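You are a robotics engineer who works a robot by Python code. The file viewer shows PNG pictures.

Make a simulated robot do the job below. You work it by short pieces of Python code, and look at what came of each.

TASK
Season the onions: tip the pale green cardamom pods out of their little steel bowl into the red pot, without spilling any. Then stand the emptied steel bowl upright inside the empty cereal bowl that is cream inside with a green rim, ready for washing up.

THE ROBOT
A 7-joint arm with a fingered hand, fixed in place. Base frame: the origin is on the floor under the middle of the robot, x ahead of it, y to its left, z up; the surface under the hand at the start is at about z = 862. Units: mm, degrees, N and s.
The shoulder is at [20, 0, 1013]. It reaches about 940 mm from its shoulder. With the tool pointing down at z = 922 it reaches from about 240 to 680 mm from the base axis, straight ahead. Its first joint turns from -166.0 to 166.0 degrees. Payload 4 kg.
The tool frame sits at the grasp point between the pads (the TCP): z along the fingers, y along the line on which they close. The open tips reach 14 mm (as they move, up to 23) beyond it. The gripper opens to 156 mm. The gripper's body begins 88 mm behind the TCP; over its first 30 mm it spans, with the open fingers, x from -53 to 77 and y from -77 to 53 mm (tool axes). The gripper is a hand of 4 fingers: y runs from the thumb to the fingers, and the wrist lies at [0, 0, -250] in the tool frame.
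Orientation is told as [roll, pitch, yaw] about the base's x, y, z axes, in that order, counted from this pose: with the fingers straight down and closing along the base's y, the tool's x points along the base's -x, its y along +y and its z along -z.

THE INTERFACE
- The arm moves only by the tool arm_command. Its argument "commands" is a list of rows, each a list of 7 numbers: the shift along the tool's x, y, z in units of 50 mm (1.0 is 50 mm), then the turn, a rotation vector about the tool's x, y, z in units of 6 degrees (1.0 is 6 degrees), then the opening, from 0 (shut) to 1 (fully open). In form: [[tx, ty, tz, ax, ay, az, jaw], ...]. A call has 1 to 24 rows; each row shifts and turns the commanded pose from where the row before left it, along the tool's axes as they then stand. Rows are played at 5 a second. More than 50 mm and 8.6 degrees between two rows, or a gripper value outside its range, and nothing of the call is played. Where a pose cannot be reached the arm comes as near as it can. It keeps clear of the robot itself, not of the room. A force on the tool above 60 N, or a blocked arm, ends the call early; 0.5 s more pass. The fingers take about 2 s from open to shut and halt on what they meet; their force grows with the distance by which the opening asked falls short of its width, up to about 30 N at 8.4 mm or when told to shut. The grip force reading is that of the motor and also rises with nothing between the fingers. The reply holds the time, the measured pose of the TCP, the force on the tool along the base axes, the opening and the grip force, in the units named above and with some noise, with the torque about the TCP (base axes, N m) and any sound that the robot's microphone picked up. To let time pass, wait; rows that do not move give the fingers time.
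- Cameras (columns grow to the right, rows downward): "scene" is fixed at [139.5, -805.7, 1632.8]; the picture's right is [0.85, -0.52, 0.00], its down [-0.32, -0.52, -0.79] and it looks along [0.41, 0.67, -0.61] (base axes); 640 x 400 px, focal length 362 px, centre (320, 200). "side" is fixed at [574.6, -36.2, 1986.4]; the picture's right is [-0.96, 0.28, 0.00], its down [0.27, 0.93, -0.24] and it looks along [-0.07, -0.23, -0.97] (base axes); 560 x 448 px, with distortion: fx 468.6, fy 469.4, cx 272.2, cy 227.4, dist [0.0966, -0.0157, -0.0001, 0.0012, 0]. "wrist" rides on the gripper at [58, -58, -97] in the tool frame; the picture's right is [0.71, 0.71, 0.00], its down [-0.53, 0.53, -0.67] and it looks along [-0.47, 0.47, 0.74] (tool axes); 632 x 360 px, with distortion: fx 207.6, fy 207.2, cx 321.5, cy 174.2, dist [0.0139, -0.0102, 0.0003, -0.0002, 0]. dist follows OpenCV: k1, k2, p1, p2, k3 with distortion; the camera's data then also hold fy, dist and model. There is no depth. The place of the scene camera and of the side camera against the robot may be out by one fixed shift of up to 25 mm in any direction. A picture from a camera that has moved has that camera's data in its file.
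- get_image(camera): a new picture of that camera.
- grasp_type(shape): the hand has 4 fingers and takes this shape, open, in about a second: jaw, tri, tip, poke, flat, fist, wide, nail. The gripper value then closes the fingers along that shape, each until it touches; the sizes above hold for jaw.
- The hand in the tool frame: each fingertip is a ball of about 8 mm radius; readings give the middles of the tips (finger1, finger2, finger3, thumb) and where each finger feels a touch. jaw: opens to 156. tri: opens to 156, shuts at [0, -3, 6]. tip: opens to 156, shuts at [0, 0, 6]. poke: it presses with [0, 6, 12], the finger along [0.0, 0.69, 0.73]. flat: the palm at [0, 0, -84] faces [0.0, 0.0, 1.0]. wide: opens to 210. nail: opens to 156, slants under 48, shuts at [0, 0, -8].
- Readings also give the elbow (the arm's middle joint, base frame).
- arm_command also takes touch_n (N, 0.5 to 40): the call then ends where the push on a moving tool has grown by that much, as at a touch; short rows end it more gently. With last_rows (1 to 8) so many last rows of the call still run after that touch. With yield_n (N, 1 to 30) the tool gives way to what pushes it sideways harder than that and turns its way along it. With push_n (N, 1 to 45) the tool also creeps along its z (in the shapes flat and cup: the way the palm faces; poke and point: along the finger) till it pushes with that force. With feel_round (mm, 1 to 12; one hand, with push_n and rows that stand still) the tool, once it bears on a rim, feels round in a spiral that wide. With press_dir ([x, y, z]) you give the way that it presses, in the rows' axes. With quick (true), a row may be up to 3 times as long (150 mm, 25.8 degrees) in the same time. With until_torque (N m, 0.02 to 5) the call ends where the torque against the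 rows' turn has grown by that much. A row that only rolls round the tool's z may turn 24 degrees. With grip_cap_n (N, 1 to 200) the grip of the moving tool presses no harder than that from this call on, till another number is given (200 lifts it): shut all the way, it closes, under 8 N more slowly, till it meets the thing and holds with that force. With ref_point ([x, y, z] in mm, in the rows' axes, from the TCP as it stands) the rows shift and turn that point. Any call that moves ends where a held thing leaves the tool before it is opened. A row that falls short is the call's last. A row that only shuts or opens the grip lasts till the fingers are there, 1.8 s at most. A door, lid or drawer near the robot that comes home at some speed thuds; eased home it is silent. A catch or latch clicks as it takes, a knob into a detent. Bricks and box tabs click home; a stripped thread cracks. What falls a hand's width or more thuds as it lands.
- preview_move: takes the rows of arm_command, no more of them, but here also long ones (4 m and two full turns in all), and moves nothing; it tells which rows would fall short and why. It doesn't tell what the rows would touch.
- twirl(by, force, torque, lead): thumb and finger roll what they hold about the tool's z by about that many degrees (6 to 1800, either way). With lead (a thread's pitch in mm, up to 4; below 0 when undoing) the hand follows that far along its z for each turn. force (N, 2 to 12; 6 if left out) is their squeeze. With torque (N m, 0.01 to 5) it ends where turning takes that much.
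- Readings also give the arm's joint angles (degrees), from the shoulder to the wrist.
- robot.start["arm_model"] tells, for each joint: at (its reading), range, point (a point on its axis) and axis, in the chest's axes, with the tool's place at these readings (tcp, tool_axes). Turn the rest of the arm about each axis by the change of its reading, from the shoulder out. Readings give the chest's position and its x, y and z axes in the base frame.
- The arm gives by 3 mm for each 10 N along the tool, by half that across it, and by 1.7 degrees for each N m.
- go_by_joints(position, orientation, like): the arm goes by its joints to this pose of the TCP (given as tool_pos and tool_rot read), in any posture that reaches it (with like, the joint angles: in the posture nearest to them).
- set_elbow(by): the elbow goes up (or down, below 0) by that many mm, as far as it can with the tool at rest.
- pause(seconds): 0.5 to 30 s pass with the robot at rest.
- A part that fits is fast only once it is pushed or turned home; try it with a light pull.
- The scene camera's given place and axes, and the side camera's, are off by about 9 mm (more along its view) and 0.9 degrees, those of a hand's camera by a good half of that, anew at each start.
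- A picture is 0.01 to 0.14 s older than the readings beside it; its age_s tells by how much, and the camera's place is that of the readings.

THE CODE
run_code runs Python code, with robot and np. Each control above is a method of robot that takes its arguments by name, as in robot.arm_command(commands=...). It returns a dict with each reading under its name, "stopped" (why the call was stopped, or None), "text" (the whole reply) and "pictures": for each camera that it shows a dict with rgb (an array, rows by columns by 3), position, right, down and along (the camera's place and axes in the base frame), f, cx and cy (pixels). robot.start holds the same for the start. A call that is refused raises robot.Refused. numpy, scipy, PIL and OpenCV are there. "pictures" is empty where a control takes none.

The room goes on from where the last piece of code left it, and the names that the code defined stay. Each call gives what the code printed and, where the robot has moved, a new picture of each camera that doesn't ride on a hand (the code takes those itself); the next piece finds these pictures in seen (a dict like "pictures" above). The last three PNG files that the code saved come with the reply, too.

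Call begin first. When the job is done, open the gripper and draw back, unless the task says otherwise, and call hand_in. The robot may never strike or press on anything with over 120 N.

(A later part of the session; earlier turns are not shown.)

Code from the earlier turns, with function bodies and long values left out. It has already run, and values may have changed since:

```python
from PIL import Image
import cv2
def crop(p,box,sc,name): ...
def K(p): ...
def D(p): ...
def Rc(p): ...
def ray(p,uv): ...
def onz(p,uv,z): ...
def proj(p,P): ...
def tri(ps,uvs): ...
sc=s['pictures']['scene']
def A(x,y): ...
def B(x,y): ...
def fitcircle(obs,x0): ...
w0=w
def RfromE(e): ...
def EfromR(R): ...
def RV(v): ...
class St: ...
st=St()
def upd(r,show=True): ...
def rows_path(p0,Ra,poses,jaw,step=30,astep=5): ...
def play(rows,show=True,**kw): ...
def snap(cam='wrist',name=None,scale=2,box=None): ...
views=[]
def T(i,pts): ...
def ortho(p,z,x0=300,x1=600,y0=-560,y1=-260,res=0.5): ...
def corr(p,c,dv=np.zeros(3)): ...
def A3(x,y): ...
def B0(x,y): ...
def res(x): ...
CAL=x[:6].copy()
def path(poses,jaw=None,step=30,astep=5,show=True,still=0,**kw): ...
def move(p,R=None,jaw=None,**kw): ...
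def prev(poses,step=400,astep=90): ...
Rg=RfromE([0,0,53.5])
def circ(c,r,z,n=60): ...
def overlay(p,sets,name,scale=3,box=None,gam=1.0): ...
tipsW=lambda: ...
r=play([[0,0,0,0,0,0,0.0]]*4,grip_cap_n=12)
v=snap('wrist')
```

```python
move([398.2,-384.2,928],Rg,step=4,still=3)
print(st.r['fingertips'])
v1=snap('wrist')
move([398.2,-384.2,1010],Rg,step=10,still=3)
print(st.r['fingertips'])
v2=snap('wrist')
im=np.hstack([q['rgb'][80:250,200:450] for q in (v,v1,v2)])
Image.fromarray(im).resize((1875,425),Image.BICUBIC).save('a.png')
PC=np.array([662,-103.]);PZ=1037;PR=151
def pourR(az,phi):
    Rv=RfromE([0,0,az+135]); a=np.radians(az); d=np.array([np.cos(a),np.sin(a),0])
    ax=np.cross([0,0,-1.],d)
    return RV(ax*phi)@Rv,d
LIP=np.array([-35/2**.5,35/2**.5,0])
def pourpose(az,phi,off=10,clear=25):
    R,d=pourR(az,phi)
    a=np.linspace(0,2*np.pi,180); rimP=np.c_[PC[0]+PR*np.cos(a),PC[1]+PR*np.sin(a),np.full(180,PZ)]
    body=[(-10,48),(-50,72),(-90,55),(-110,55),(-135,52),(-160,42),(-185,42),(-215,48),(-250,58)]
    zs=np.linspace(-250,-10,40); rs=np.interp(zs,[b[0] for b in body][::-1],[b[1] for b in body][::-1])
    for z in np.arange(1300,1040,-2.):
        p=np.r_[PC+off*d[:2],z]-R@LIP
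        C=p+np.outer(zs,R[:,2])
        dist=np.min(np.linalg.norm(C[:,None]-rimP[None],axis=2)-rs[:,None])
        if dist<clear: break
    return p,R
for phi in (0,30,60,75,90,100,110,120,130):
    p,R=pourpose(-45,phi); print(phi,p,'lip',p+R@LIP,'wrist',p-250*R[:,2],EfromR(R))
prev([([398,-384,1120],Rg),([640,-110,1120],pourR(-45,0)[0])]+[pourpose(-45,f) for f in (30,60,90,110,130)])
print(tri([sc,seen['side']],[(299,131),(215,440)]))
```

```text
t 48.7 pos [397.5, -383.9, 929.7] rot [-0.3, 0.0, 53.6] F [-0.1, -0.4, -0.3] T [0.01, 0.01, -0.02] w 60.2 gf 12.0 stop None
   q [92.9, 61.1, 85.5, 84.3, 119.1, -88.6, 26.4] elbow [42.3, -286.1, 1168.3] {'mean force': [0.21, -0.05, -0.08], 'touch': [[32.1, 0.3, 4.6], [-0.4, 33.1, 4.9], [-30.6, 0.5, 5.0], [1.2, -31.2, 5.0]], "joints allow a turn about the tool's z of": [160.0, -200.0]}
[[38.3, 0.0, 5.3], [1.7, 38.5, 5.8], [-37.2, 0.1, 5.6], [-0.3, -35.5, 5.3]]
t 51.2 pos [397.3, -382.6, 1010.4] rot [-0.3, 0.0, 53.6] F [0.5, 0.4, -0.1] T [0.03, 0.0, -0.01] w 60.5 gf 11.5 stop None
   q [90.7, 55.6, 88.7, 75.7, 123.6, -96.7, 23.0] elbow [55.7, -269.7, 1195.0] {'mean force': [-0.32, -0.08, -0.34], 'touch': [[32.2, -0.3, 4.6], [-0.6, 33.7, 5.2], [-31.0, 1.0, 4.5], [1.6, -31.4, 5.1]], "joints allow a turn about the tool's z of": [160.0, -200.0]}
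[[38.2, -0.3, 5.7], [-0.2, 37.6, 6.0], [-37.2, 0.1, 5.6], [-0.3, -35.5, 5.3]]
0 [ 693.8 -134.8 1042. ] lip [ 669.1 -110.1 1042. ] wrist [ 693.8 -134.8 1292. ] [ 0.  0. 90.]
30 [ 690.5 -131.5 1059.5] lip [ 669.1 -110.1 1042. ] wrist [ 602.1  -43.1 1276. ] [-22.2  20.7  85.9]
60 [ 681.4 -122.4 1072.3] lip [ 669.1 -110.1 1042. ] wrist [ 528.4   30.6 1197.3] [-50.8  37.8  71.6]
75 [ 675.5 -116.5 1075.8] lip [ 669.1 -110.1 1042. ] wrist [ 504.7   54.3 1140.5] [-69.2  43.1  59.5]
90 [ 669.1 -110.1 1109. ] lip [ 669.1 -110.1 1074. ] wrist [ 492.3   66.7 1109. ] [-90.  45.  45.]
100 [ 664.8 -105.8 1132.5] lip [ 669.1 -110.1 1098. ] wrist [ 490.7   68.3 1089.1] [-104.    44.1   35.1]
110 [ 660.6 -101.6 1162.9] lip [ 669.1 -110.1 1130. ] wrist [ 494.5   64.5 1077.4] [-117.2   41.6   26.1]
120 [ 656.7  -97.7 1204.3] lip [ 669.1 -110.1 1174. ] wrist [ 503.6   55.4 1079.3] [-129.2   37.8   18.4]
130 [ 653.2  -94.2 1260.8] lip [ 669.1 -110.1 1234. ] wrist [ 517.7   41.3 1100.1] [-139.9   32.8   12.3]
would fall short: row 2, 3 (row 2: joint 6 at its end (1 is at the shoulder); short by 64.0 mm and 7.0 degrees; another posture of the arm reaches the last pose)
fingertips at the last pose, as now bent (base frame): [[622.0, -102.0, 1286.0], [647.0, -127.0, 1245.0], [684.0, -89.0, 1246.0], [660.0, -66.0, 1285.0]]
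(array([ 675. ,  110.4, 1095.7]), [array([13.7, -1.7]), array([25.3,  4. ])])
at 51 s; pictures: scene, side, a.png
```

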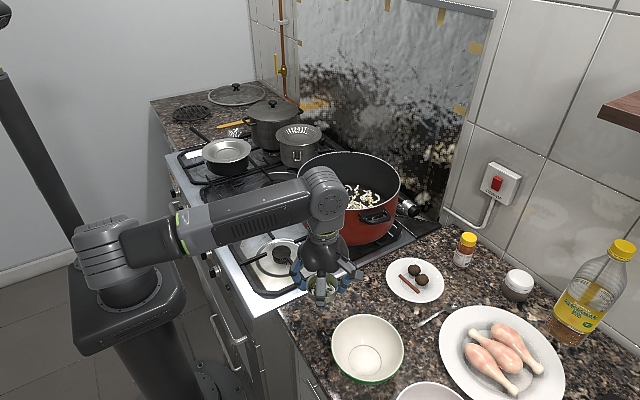

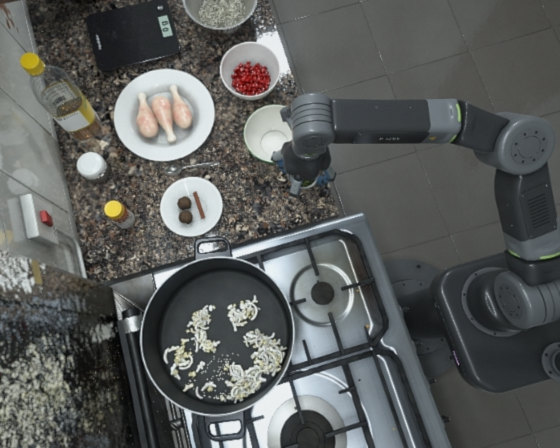

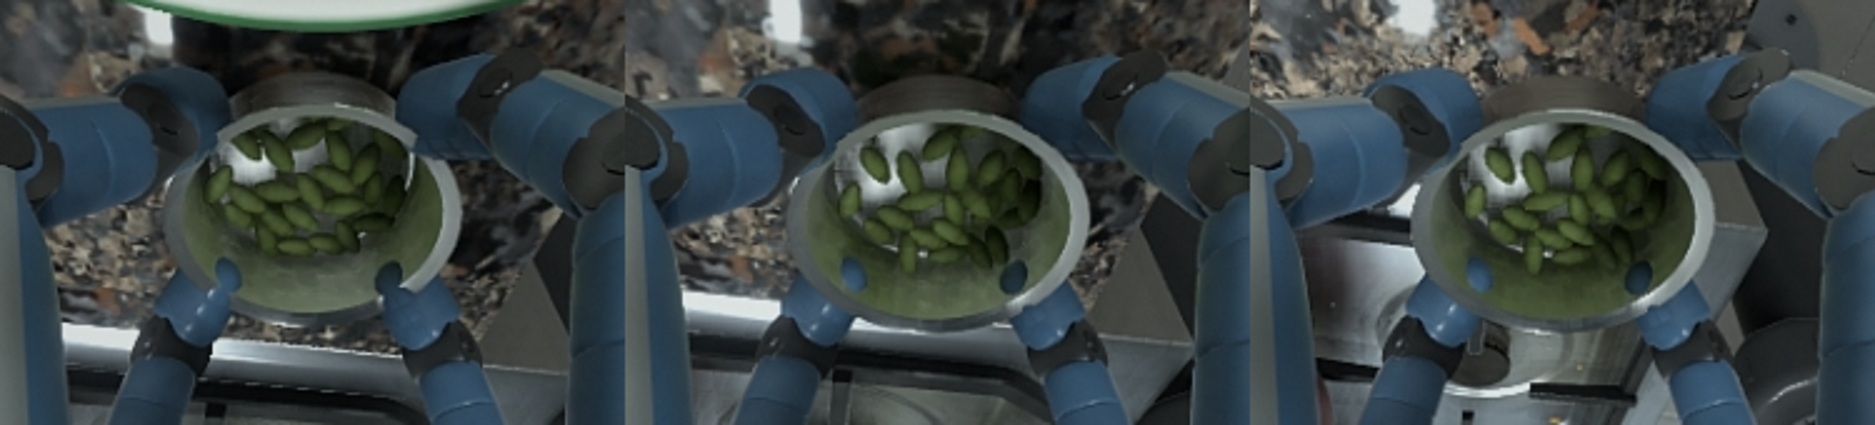

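```python
crop(v2,(120,0,520,260),3.5,'a.png')
X,e=tri([sc,corr(w0,CAL)],[(299-3,131),(738/2,538/2)]); print('steamer rim',X,e)
X,e=tri([sc,corr(w0,CAL)],[(227-3,151),(1090/2,420/2)]); print('lid',X,e)
for az in (-45,-30):
  W=[([398,-384,1090],Rg),([450,-280,1100],pourR(az,5)[0]),([540,-170,1105],pourR(az,15)[0]),([650,-110,1105],pourR(az,25)[0]),([680,-122,1095],pourR(az,45)[0])]
  prev(W+[pourpose(az,f) for f in (60,90,110,130)])
```

```text
steamer rim [719.7 302.8 989. ] [array([1.3, 1.2]), array([2.7, 2. ])]
lid [ 415.8  249.7 1021.8] [array([0.1, 1. ]), array([1.3, 2.6])]
every row is in reach
fingertips at the last pose, as now bent (base frame): [[621.0, -102.0, 1285.0], [647.0, -127.0, 1245.0], [684.0, -89.0, 1246.0], [659.0, -66.0, 1285.0]]
every row is in reach
fingertips at the last pose, as now bent (base frame): [[623.0, -111.0, 1285.0], [654.0, -129.0, 1245.0], [680.0, -83.0, 1246.0], [650.0, -67.0, 1285.0]]
at 51 s; pictures: scene, side, a.png
```

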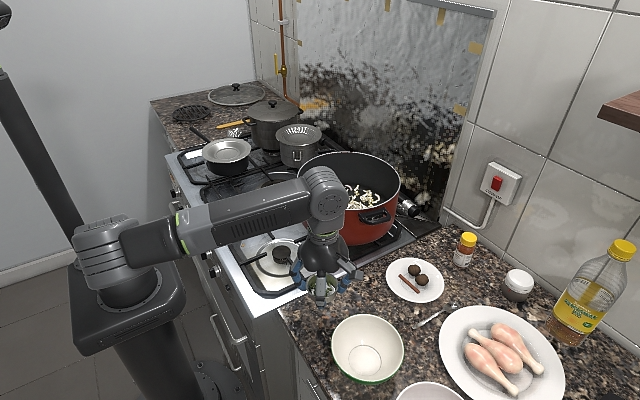

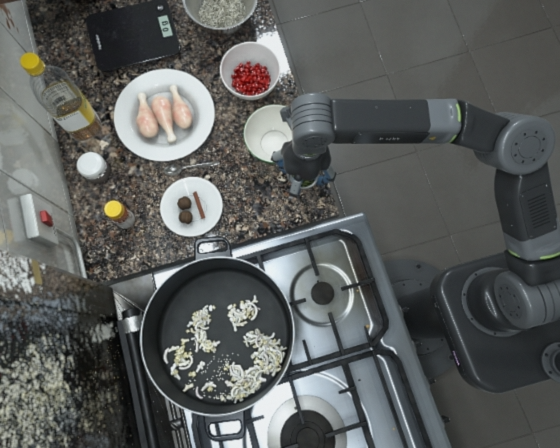

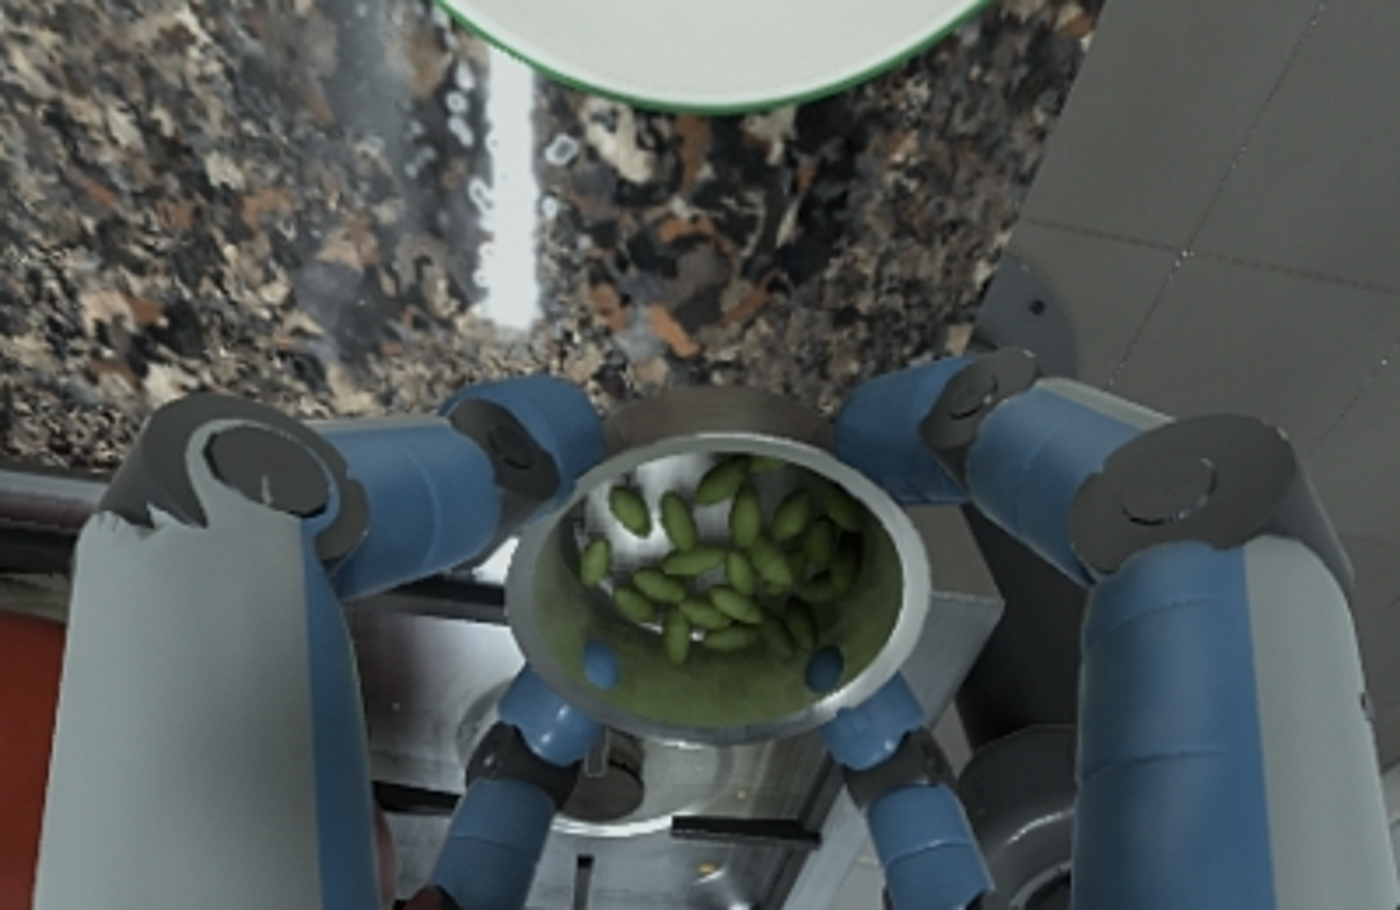

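```python
az=-38
move([398,-384,1090],Rg,step=15)
path([([450,-280,1105],pourR(az,5)[0])],step=15,astep=4,still=1)
v1=snap('wrist')
path([([540,-170,1110],pourR(az,15)[0]),([650,-112,1110],pourR(az,25)[0])],step=15,astep=3,still=2)
v2=snap('wrist')
crop(v1,(0,0,632,360),2,'a.png')
overlay(corr(v2,CAL),[circ(PC,PR,PZ,120)],'b.png',2)
```

```text
t 52.9 pos [396.7, -384.0, 1090.3] rot [-0.3, 0.0, 53.6] F [0.0, -0.6, -1.1] T [0.02, 0.01, -0.01] w 60.5 gf 12.4 stop None
   q [85.3, 49.9, 87.4, 62.6, 127.4, -105.2, 17.9] elbow [76.2, -245.7, 1222.6] {'touch': [[32.4, 0.8, 4.9], [0.0, 32.8, 5.7], [-31.6, 1.4, 5.2], [1.1, -31.7, 5.1]], "joints allow a turn about the tool's z of": [170.0, -190.0]}
t 55.7 pos [447.7, -279.1, 1105.6] rot [-3.6, 3.6, 96.9] F [0.2, 0.7, -0.7] T [-0.04, 0.02, 0.01] w 60.1 gf 11.7 stop None
   q [82.9, 48.7, 97.6, 74.1, 126.0, -101.9, -8.0] elbow [85.8, -235.0, 1230.1] {'touch': [[32.1, 0.3, 5.6], [0.3, 33.2, 4.7], [-32.2, 1.1, 5.0], [0.0, -31.1, 5.3]], "joints allow a turn about the tool's z of": [200.0, -170.0]}
t 60.1 pos [648.8, -111.1, 1111.4] rot [-18.6, 17.7, 94.1] F [-0.4, 0.2, -0.3] T [0.02, 0.0, -0.01] w 59.5 gf 12.1 stop None
   q [42.1, 47.0, 80.1, 60.5, 111.0, -88.8, 10.3] elbow [225.5, -136.4, 1229.2] {'mean force': [0.46, -0.33, -0.2], 'touch': [[32.4, 0.9, 5.2], [-0.4, 33.1, 5.5], [-31.7, 0.7, 5.5], [0.9, -31.0, 4.6]], "joints allow a turn about the tool's z of": [170.0, -180.0]}
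at 60 s; pictures: scene, side, a.png, b.png
```

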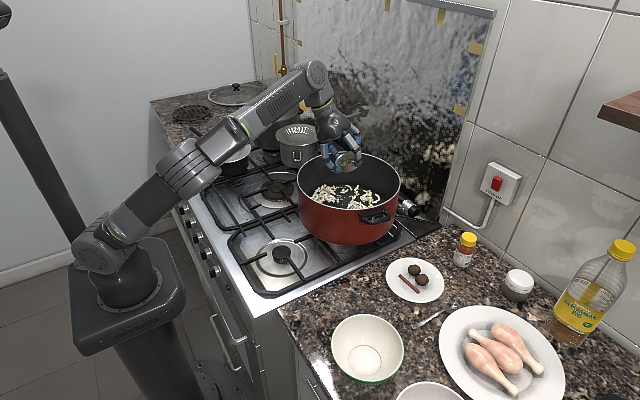

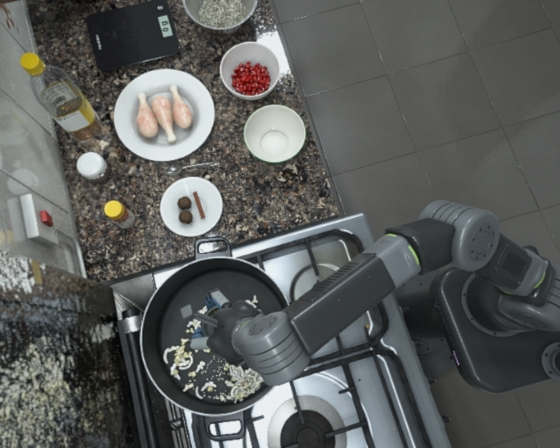

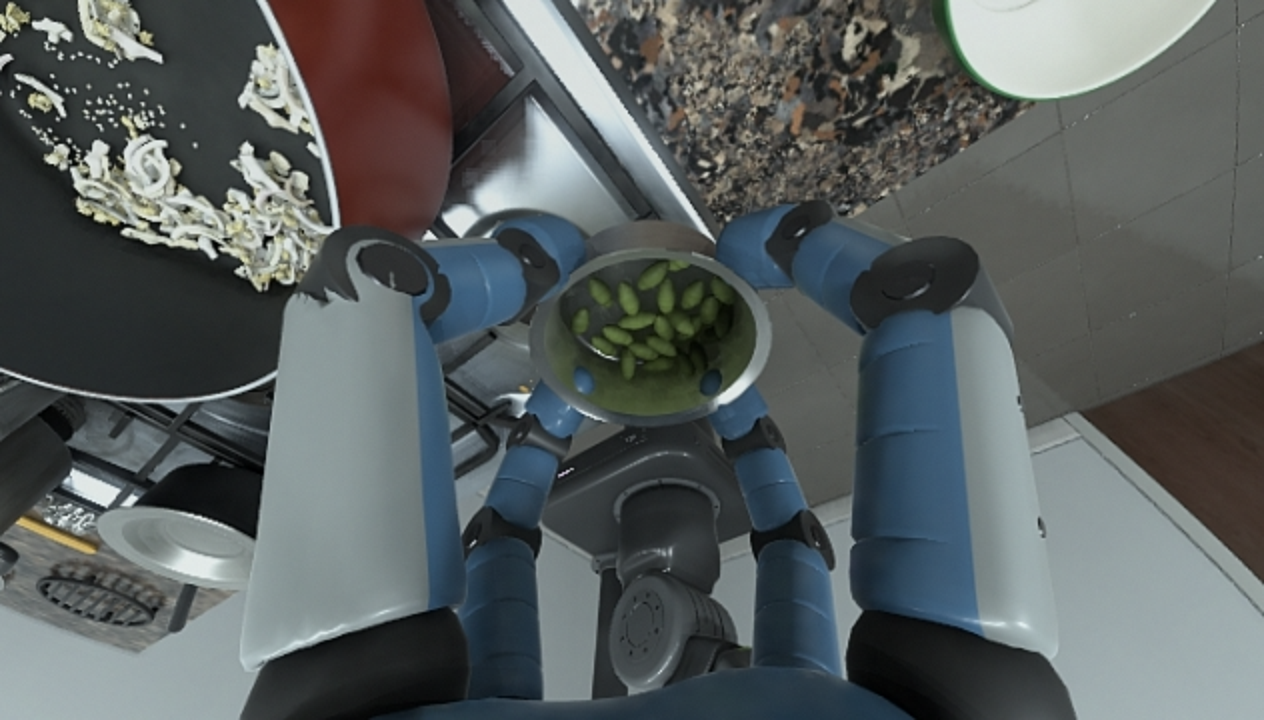

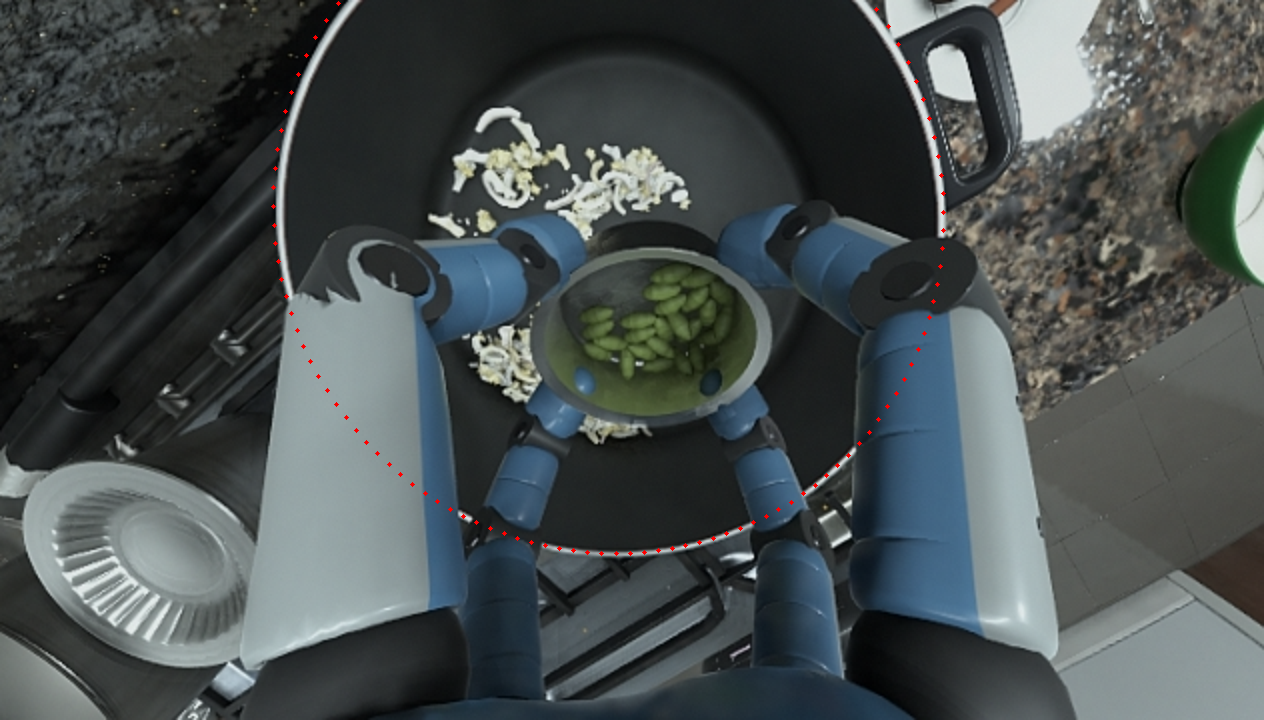

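```python
def pp(f,zmin=1085):
    p,R=pourpose(az,f,off=15); p[2]=max(p[2],zmin); return p,R
path([pp(45,1095),pp(60)],step=10,astep=3,still=2)
v1=snap('wrist')
path([pp(70),pp(80)],step=6,astep=2,still=3)
v2=snap('wrist')
crop(v1,(0,0,632,360),2,'a.png')
overlay(corr(v2,CAL),[circ(PC,PR,PZ,120)],'b.png',2)
crop(snap('scene'),(180,70,440,270),4,'c.png')
```

```text
t 63.1 pos [686.7, -122.4, 1086.9] rot [-51.3, 37.8, 78.7] F [0.4, 0.1, 0.5] T [-0.02, -0.01, 0.03] w 59.6 gf 11.5 stop None
   q [50.1, 38.6, 73.0, 92.7, 79.3, -62.8, 44.7] elbow [185.5, -139.0, 1261.4] {'mean force': [0.39, 0.55, -0.38], 'touch': [[32.0, 0.5, 5.4], [-0.4, 33.1, 4.9], [-31.8, 1.0, 5.0], [0.7, -30.8, 5.0]], "joints allow a turn about the tool's z of": [130.0, -210.0]}
t 65.9 pos [677.3, -115.5, 1086.6] rot [-76.1, 44.1, 62.1] F [-0.2, -1.1, -1.3] T [0.0, -0.01, 0.01] w 59.6 gf 11.8 stop None
   q [47.0, 35.9, 65.5, 105.7, 53.3, -67.6, 70.3] elbow [182.1, -127.1, 1265.2] {'mean force': [-0.25, -0.03, -0.25], 'touch': [[31.4, -0.1, 5.1], [-0.1, 33.9, 5.0], [-31.5, 0.9, 4.5], [1.0, -30.7, 5.1]], "joints allow a turn about the tool's z of": [170.0, -250.0]}
at 66 s; pictures: scene, side, a.png, b.png, c.png
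```

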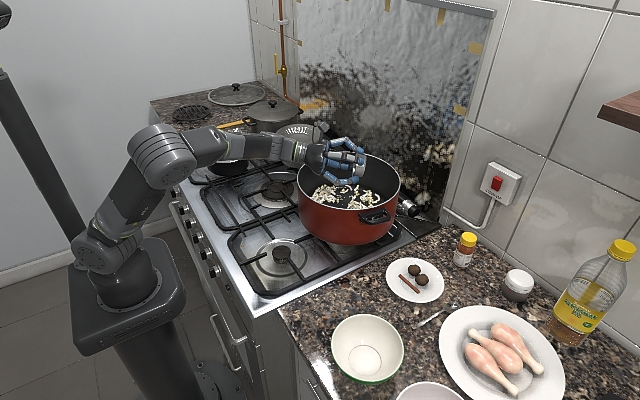

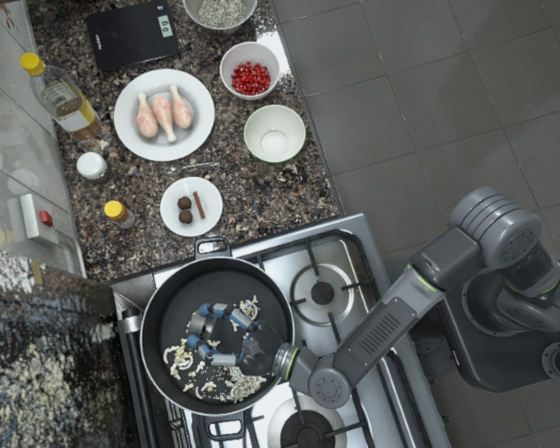

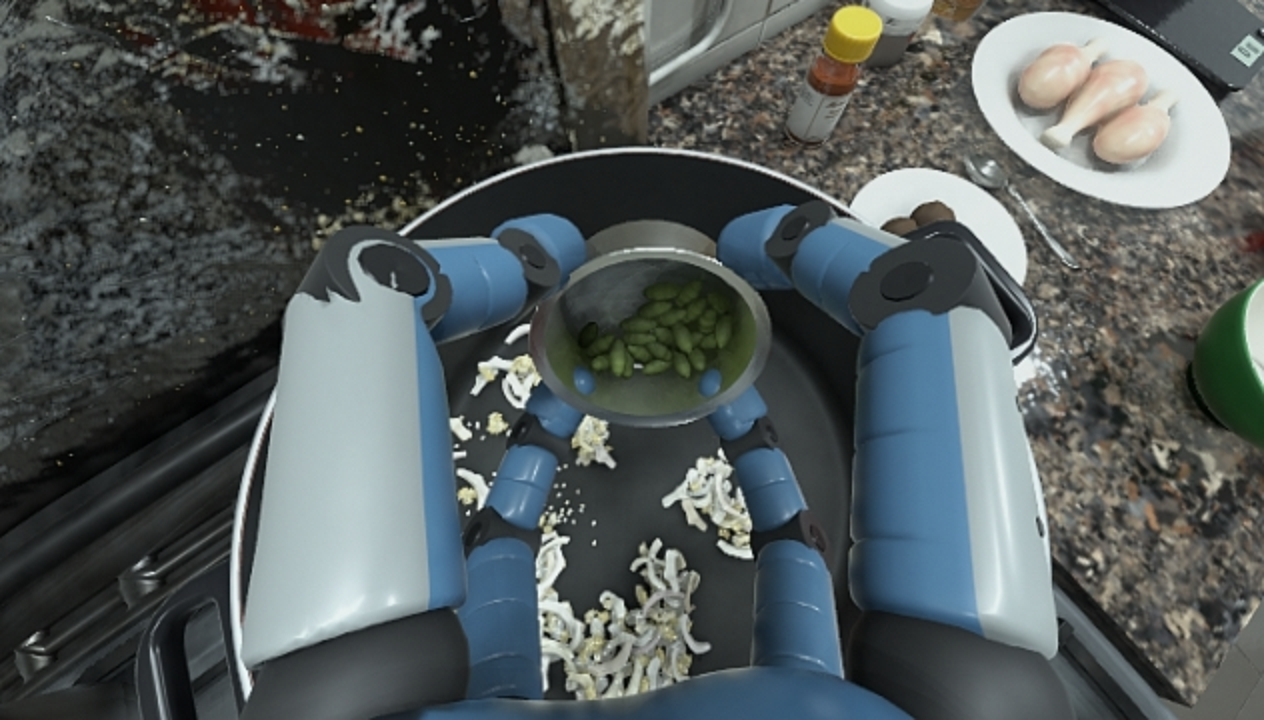

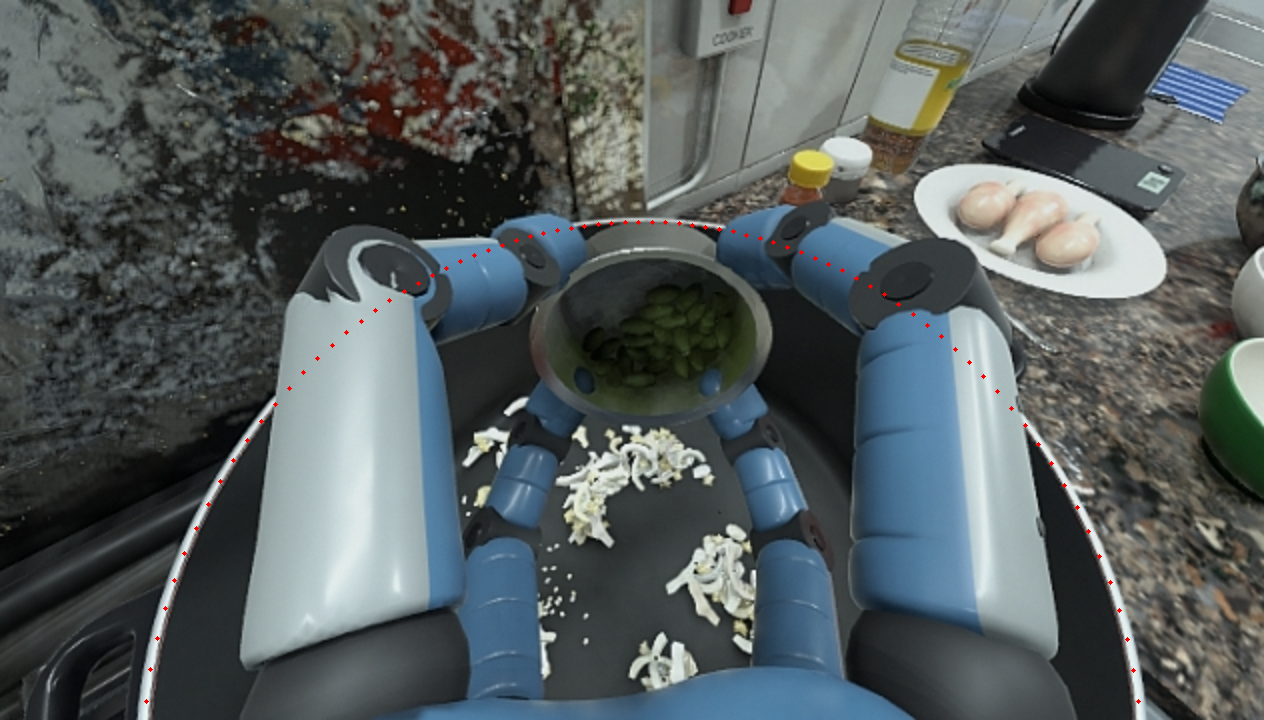

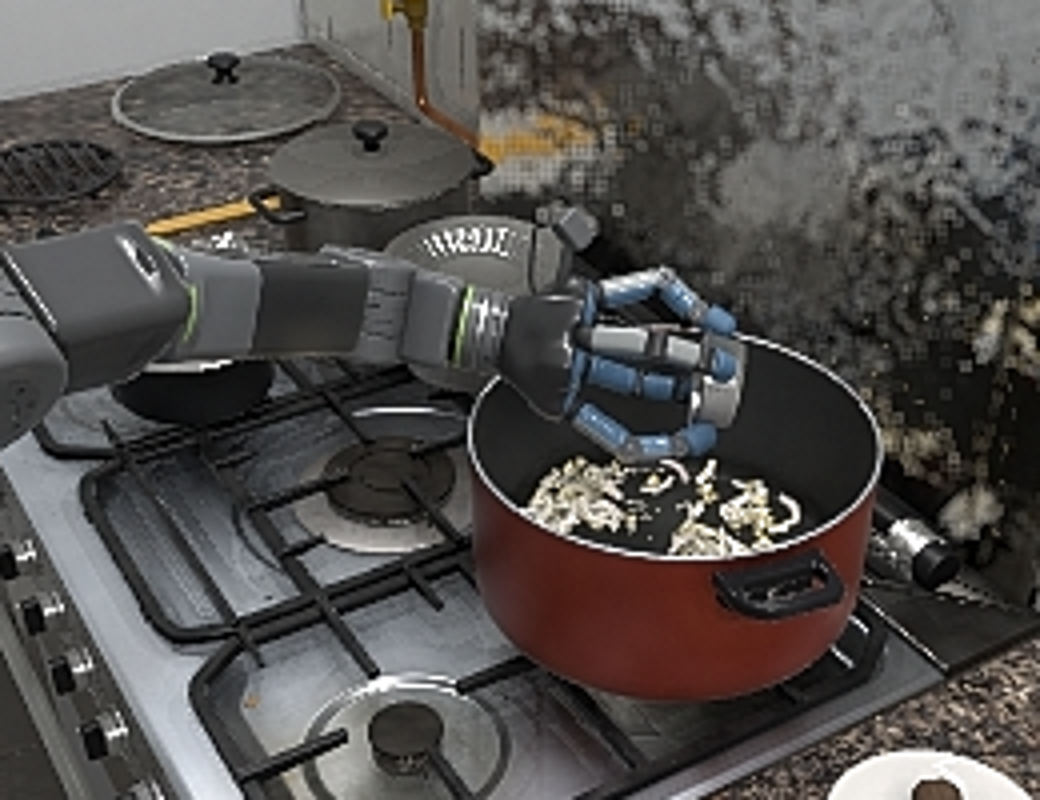

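```python
frames=[]
def grab():
    q=snap('wrist'); frames.append((255*(q['rgb']/255.)**0.7).astype(np.uint8)); return q
def sheet(name,fr,box=(200,90,450,360),sc_=2.2,n=3):
    t=[np.array(Image.fromarray(f).crop(box).resize((int((box[2]-box[0])*sc_),int((box[3]-box[1])*sc_)),Image.BICUBIC)) for f in fr]
    while len(t)%n: t.append(np.zeros_like(t[0]))
    Image.fromarray(np.vstack([np.hstack(t[i:i+n]) for i in range(0,len(t),n)])).save(name)
for f in (90,98,105):
    r=path([pp(f)],step=5,astep=1,still=3)
    grab()
    if r['stopped']: break
sheet('a.png',frames)
crop(snap('scene'),(180,70,440,270),4,'c.png')
```

```text
t 68.7 pos [671.7, -110.4, 1108.0] rot [-90.7, 45.1, 51.7] F [0.0, 0.1, -0.4] T [-0.02, 0.05, -0.02] w 59.6 gf 12.0 stop None
   q [44.4, 35.5, 61.9, 108.3, 42.8, -74.2, 77.5] elbow [188.2, -120.0, 1268.7] {'mean force': [-0.22, -0.02, -0.45], 'touch': [[31.7, -0.1, 5.3], [0.1, 32.2, 4.2], [-31.3, 1.3, 5.7], [0.8, -30.5, 4.4]], "joints allow a turn about the tool's z of": [160.0, -260.0]}
t 71.2 pos [666.5, -107.8, 1128.0] rot [-101.8, 44.1, 44.1] F [0.0, 0.6, 0.4] T [0.02, 0.02, 0.01] w 59.1 gf 12.1 stop None
   q [43.2, 36.2, 60.1, 109.4, 35.1, -79.9, 81.2] elbow [189.9, -118.4, 1264.2] {'mean force': [-0.2, -0.32, 0.28], 'touch': [[32.7, 0.1, 4.6], [-0.1, 33.1, 5.3], [-31.2, 0.6, 6.8], [1.3, -30.6, 5.5]], "joints allow a turn about the tool's z of": [160.0, -270.0]}
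t 73.3 pos [664.5, -105.6, 1149.7] rot [-111.2, 43.0, 37.5] F [0.3, 0.7, 0.0] T [-0.04, -0.03, 0.0] w 59.1 gf 11.7 stop None
   q [41.6, 36.1, 57.7, 109.4, 29.4, -83.9, 83.3] elbow [198.4, -116.1, 1266.0] {'mean force': [0.11, -0.07, 0.01], 'touch': [[32.1, 0.6, 5.2], [0.2, 32.9, 5.6], [-31.6, 0.0, 6.0], [0.8, -31.2, 4.7]], "joints allow a turn about the tool's z of": [160.0, -270.0]}
at 73 s; pictures: scene, side, a.png, c.png
```

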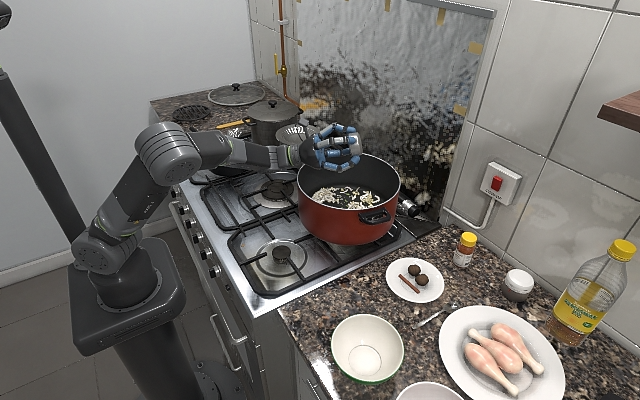

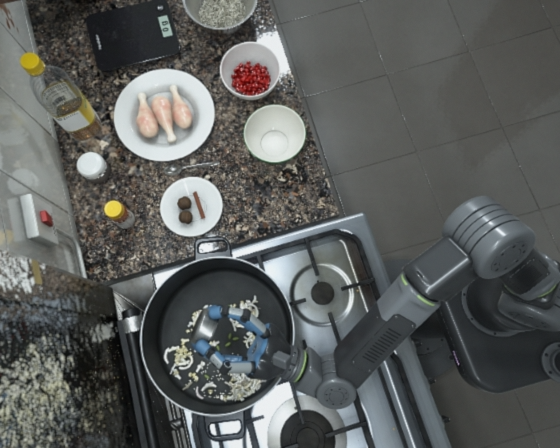

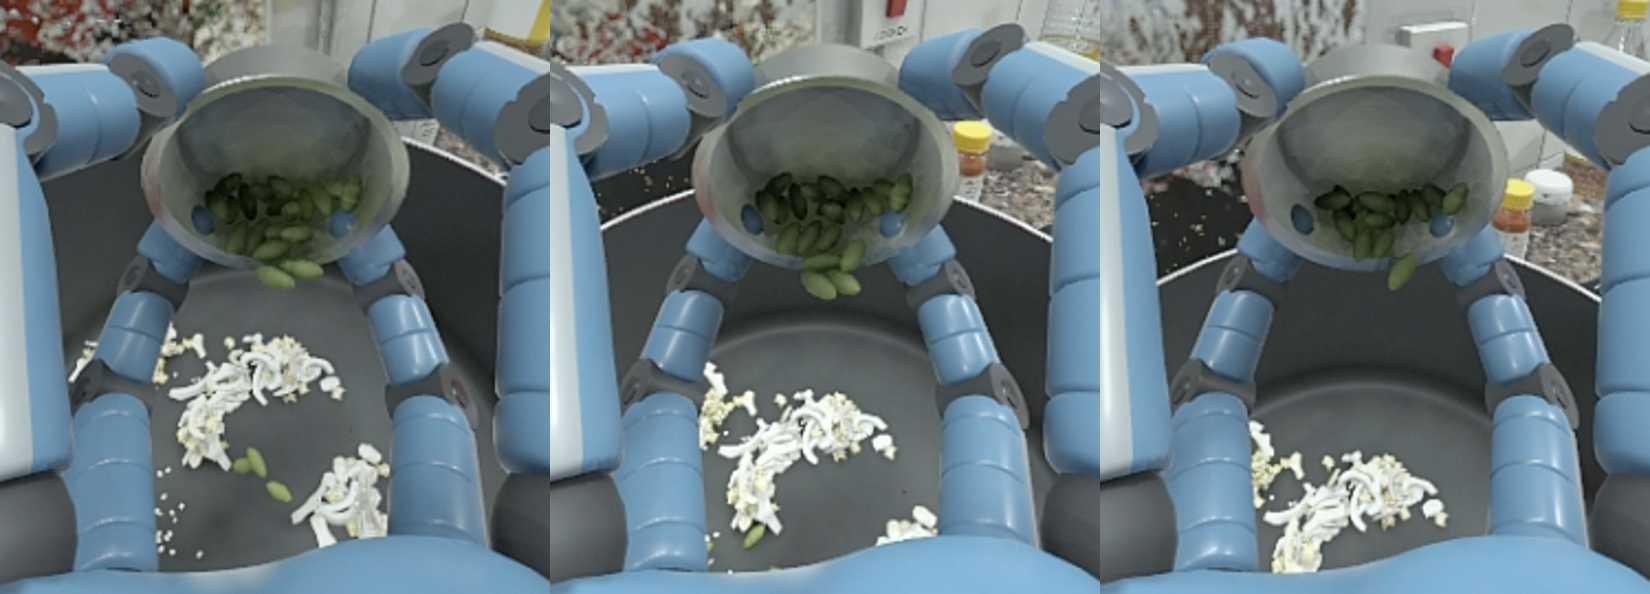

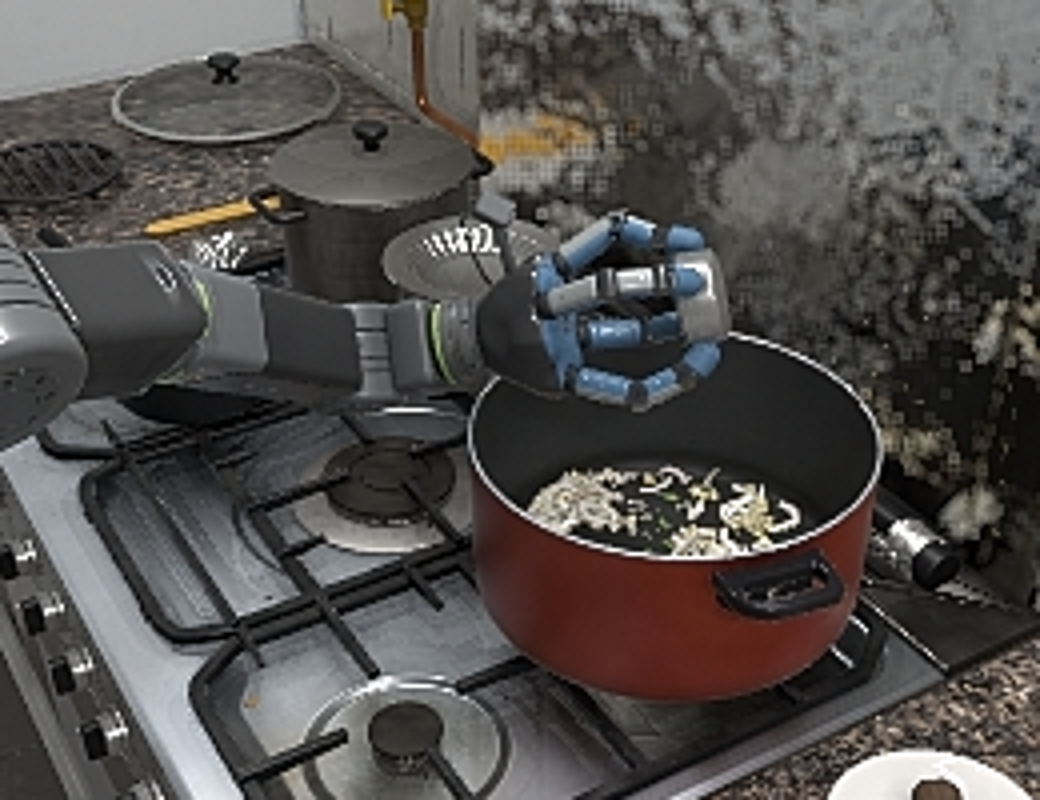

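```python
frames=[]
for f in (111,117,122):
    r=path([pp(f)],step=5,astep=0.8,still=5)
    grab()
    if r['stopped']: break
sheet('a.png',frames)
crop(snap('side'),(120,230,400,448),4.5,'b.png')
crop(snap('scene'),(180,70,440,270),4,'c.png')
```

```text
t 76.1 pos [662.1, -103.8, 1171.3] rot [-118.6, 41.0, 32.6] F [-0.3, -0.7, -0.1] T [0.01, 0.0, 0.01] w 59.1 gf 11.4 stop None
   q [40.5, 36.0, 55.9, 108.8, 25.1, -87.1, 84.7] elbow [197.2, -110.7, 1265.7] {'mean force': [-0.16, -0.05, -0.49], 'touch': [[32.4, 0.2, 4.4], [-0.3, 33.6, 5.5], [-31.2, -0.3, 5.1], [1.0, -31.2, 4.3]], "joints allow a turn about the tool's z of": [160.0, -270.0]}
t 78.8 pos [660.1, -100.5, 1195.9] rot [-126.1, 38.9, 27.8] F [0.6, -0.2, -0.7] T [0.01, 0.04, 0.03] w 59.1 gf 11.2 stop None
   q [39.3, 35.6, 54.0, 107.6, 20.7, -89.7, 85.3] elbow [198.8, -111.1, 1266.4] {'mean force': [-0.17, -0.31, 0.01], 'touch': [[32.1, -0.3, 4.5], [0.2, 33.1, 4.8], [-31.4, 0.5, 6.4], [0.5, -31.2, 4.4]], "joints allow a turn about the tool's z of": [160.0, -280.0]}
t 81.3 pos [654.7, -99.5, 1222.1] rot [-131.7, 36.6, 24.2] F [-0.7, -0.1, -0.8] T [0.0, -0.03, -0.01] w 59.1 gf 11.7 stop None
   q [38.6, 35.1, 52.6, 106.1, 17.4, -91.3, 85.8] elbow [198.7, -105.9, 1267.8] {'mean force': [0.03, 0.03, -0.31], 'touch': [[32.0, 0.0, 5.4], [-0.2, 33.6, 4.9], [-31.0, 0.0, 5.9], [0.4, -30.4, 5.2]], "joints allow a turn about the tool's z of": [150.0, -280.0]}
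at 81 s; pictures: scene, side, a.png, b.png, c.png
```

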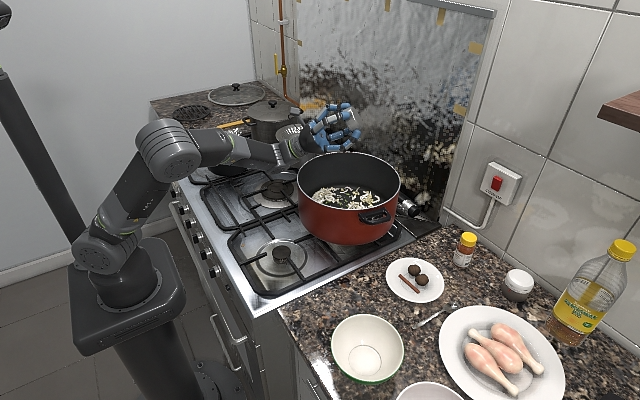

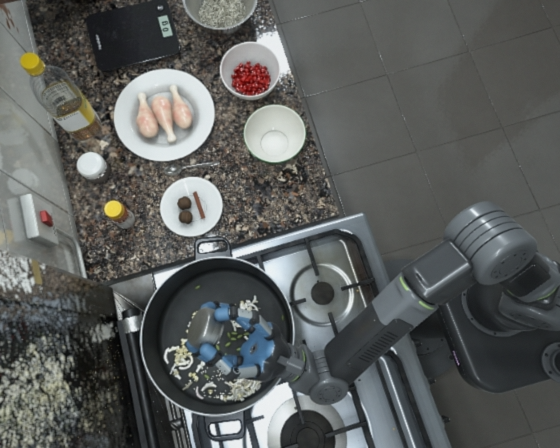

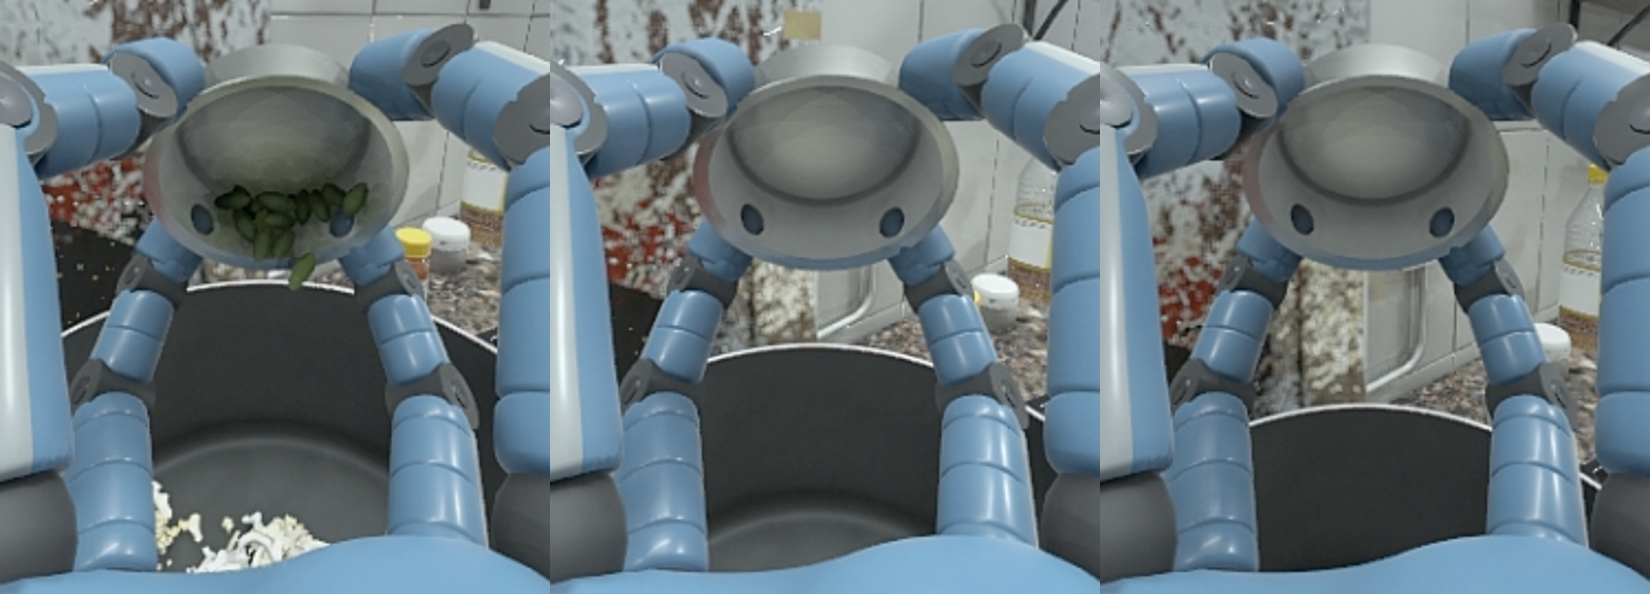

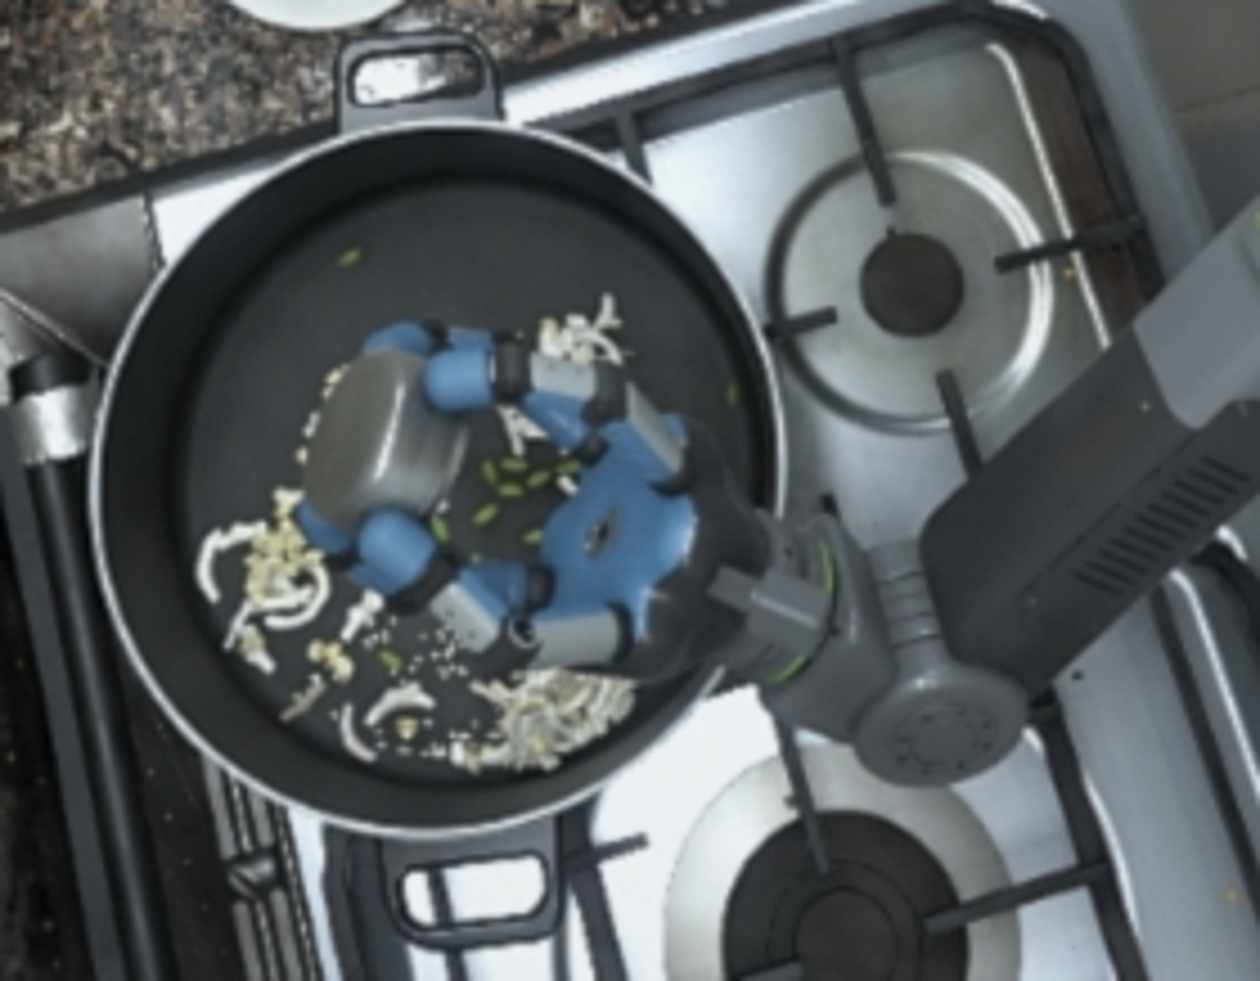

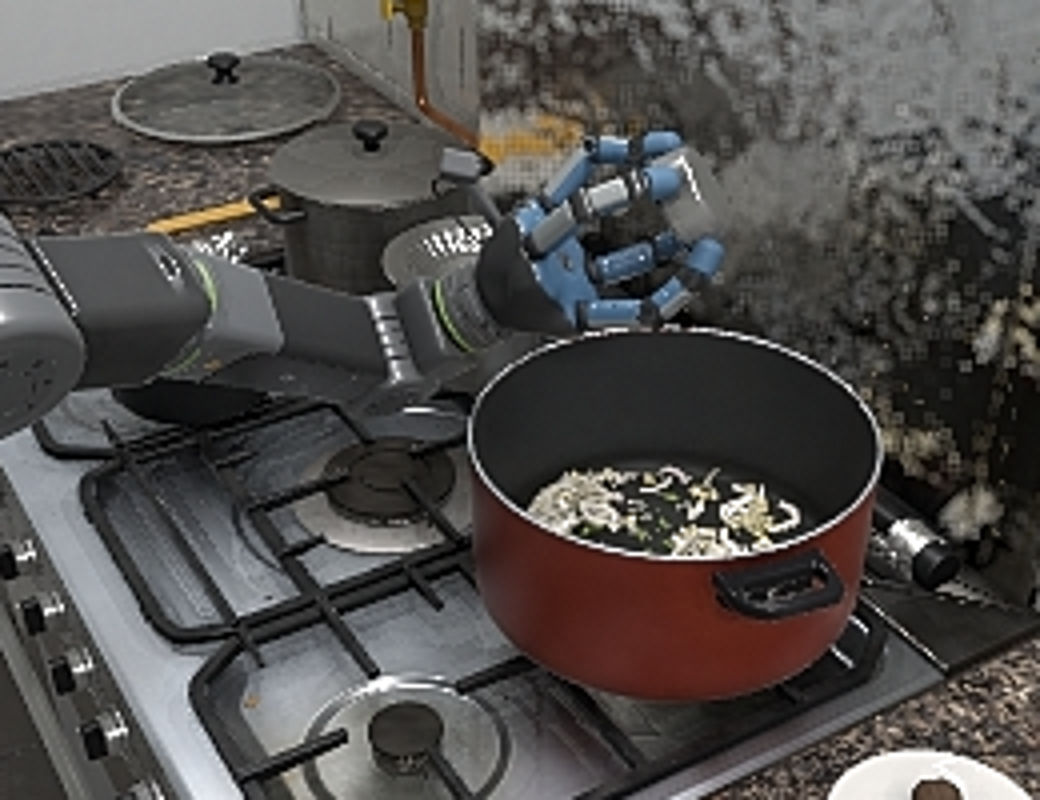

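```python
def up(pr,dz): return (pr[0]+[0,0,dz],pr[1])
path([up(pp(110),10),up(pp(100),15),up(pp(90),15),up(pp(75),25),up(pp(60),20)],step=12,astep=3.5,still=1)
v1=snap('wrist','a.png')
path([([650,-112,1110],pourR(az,25)[0]),([590,-80,1100],pourR(az,15)[0])],step=15,astep=4,still=2)
v2=snap('wrist','b.png')
path([([540,-170,1110],pourR(az,10)[0]),([450,-280,1100],RfromE([0,0,80]))],step=20,astep=4,still=1)
crop(snap('side'),(120,230,400,448),5,'c.png')
```

```text
t 85.9 pos [685.6, -120.9, 1106.0] rot [-51.4, 37.8, 78.4] F [0.3, 0.0, -0.5] T [-0.02, 0.02, 0.01] w 59.1 gf 11.6 stop None
   q [49.6, 36.3, 72.3, 90.6, 82.8, -62.1, 42.1] elbow [176.6, -130.6, 1266.7] {'touch': [[32.2, -0.5, 4.7], [-0.6, 32.9, 5.2], [-30.6, -0.5, 6.0], [1.6, -31.4, 5.7]], "joints allow a turn about the tool's z of": [130.0, -210.0]}
t 89.2 pos [588.7, -77.9, 1101.9] rot [-11.0, 10.9, 96.3] F [-0.9, 0.1, 0.5] T [-0.01, -0.02, 0.05] w 59.0 gf 11.9 stop None
   q [48.4, 44.5, 84.7, 68.3, 121.1, -93.8, 13.4] elbow [201.1, -148.0, 1243.1] {'mean force': [-0.65, 0.2, -0.32], 'touch': [[33.2, -0.2, 5.4], [0.1, 33.1, 5.5], [-30.5, 0.1, 6.0], [1.8, -31.2, 5.0]], "joints allow a turn about the tool's z of": [170.0, -190.0]}
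t 92.4 pos [450.2, -279.0, 1102.2] rot [-0.4, 0.3, 80.3] F [0.0, 0.5, -0.1] T [-0.03, 0.03, -0.03] w 59.0 gf 12.0 stop None
   q [78.4, 45.7, 88.6, 68.6, 132.3, -103.5, 4.7] elbow [106.8, -221.3, 1238.8] {'touch': [[32.5, 0.3, 4.8], [0.4, 32.2, 5.5], [-30.4, -0.4, 5.6], [1.3, -31.1, 5.2]], "joints allow a turn about the tool's z of": [180.0, -180.0]}
at 92 s; pictures: scene, side, a.png, b.png, c.png
```

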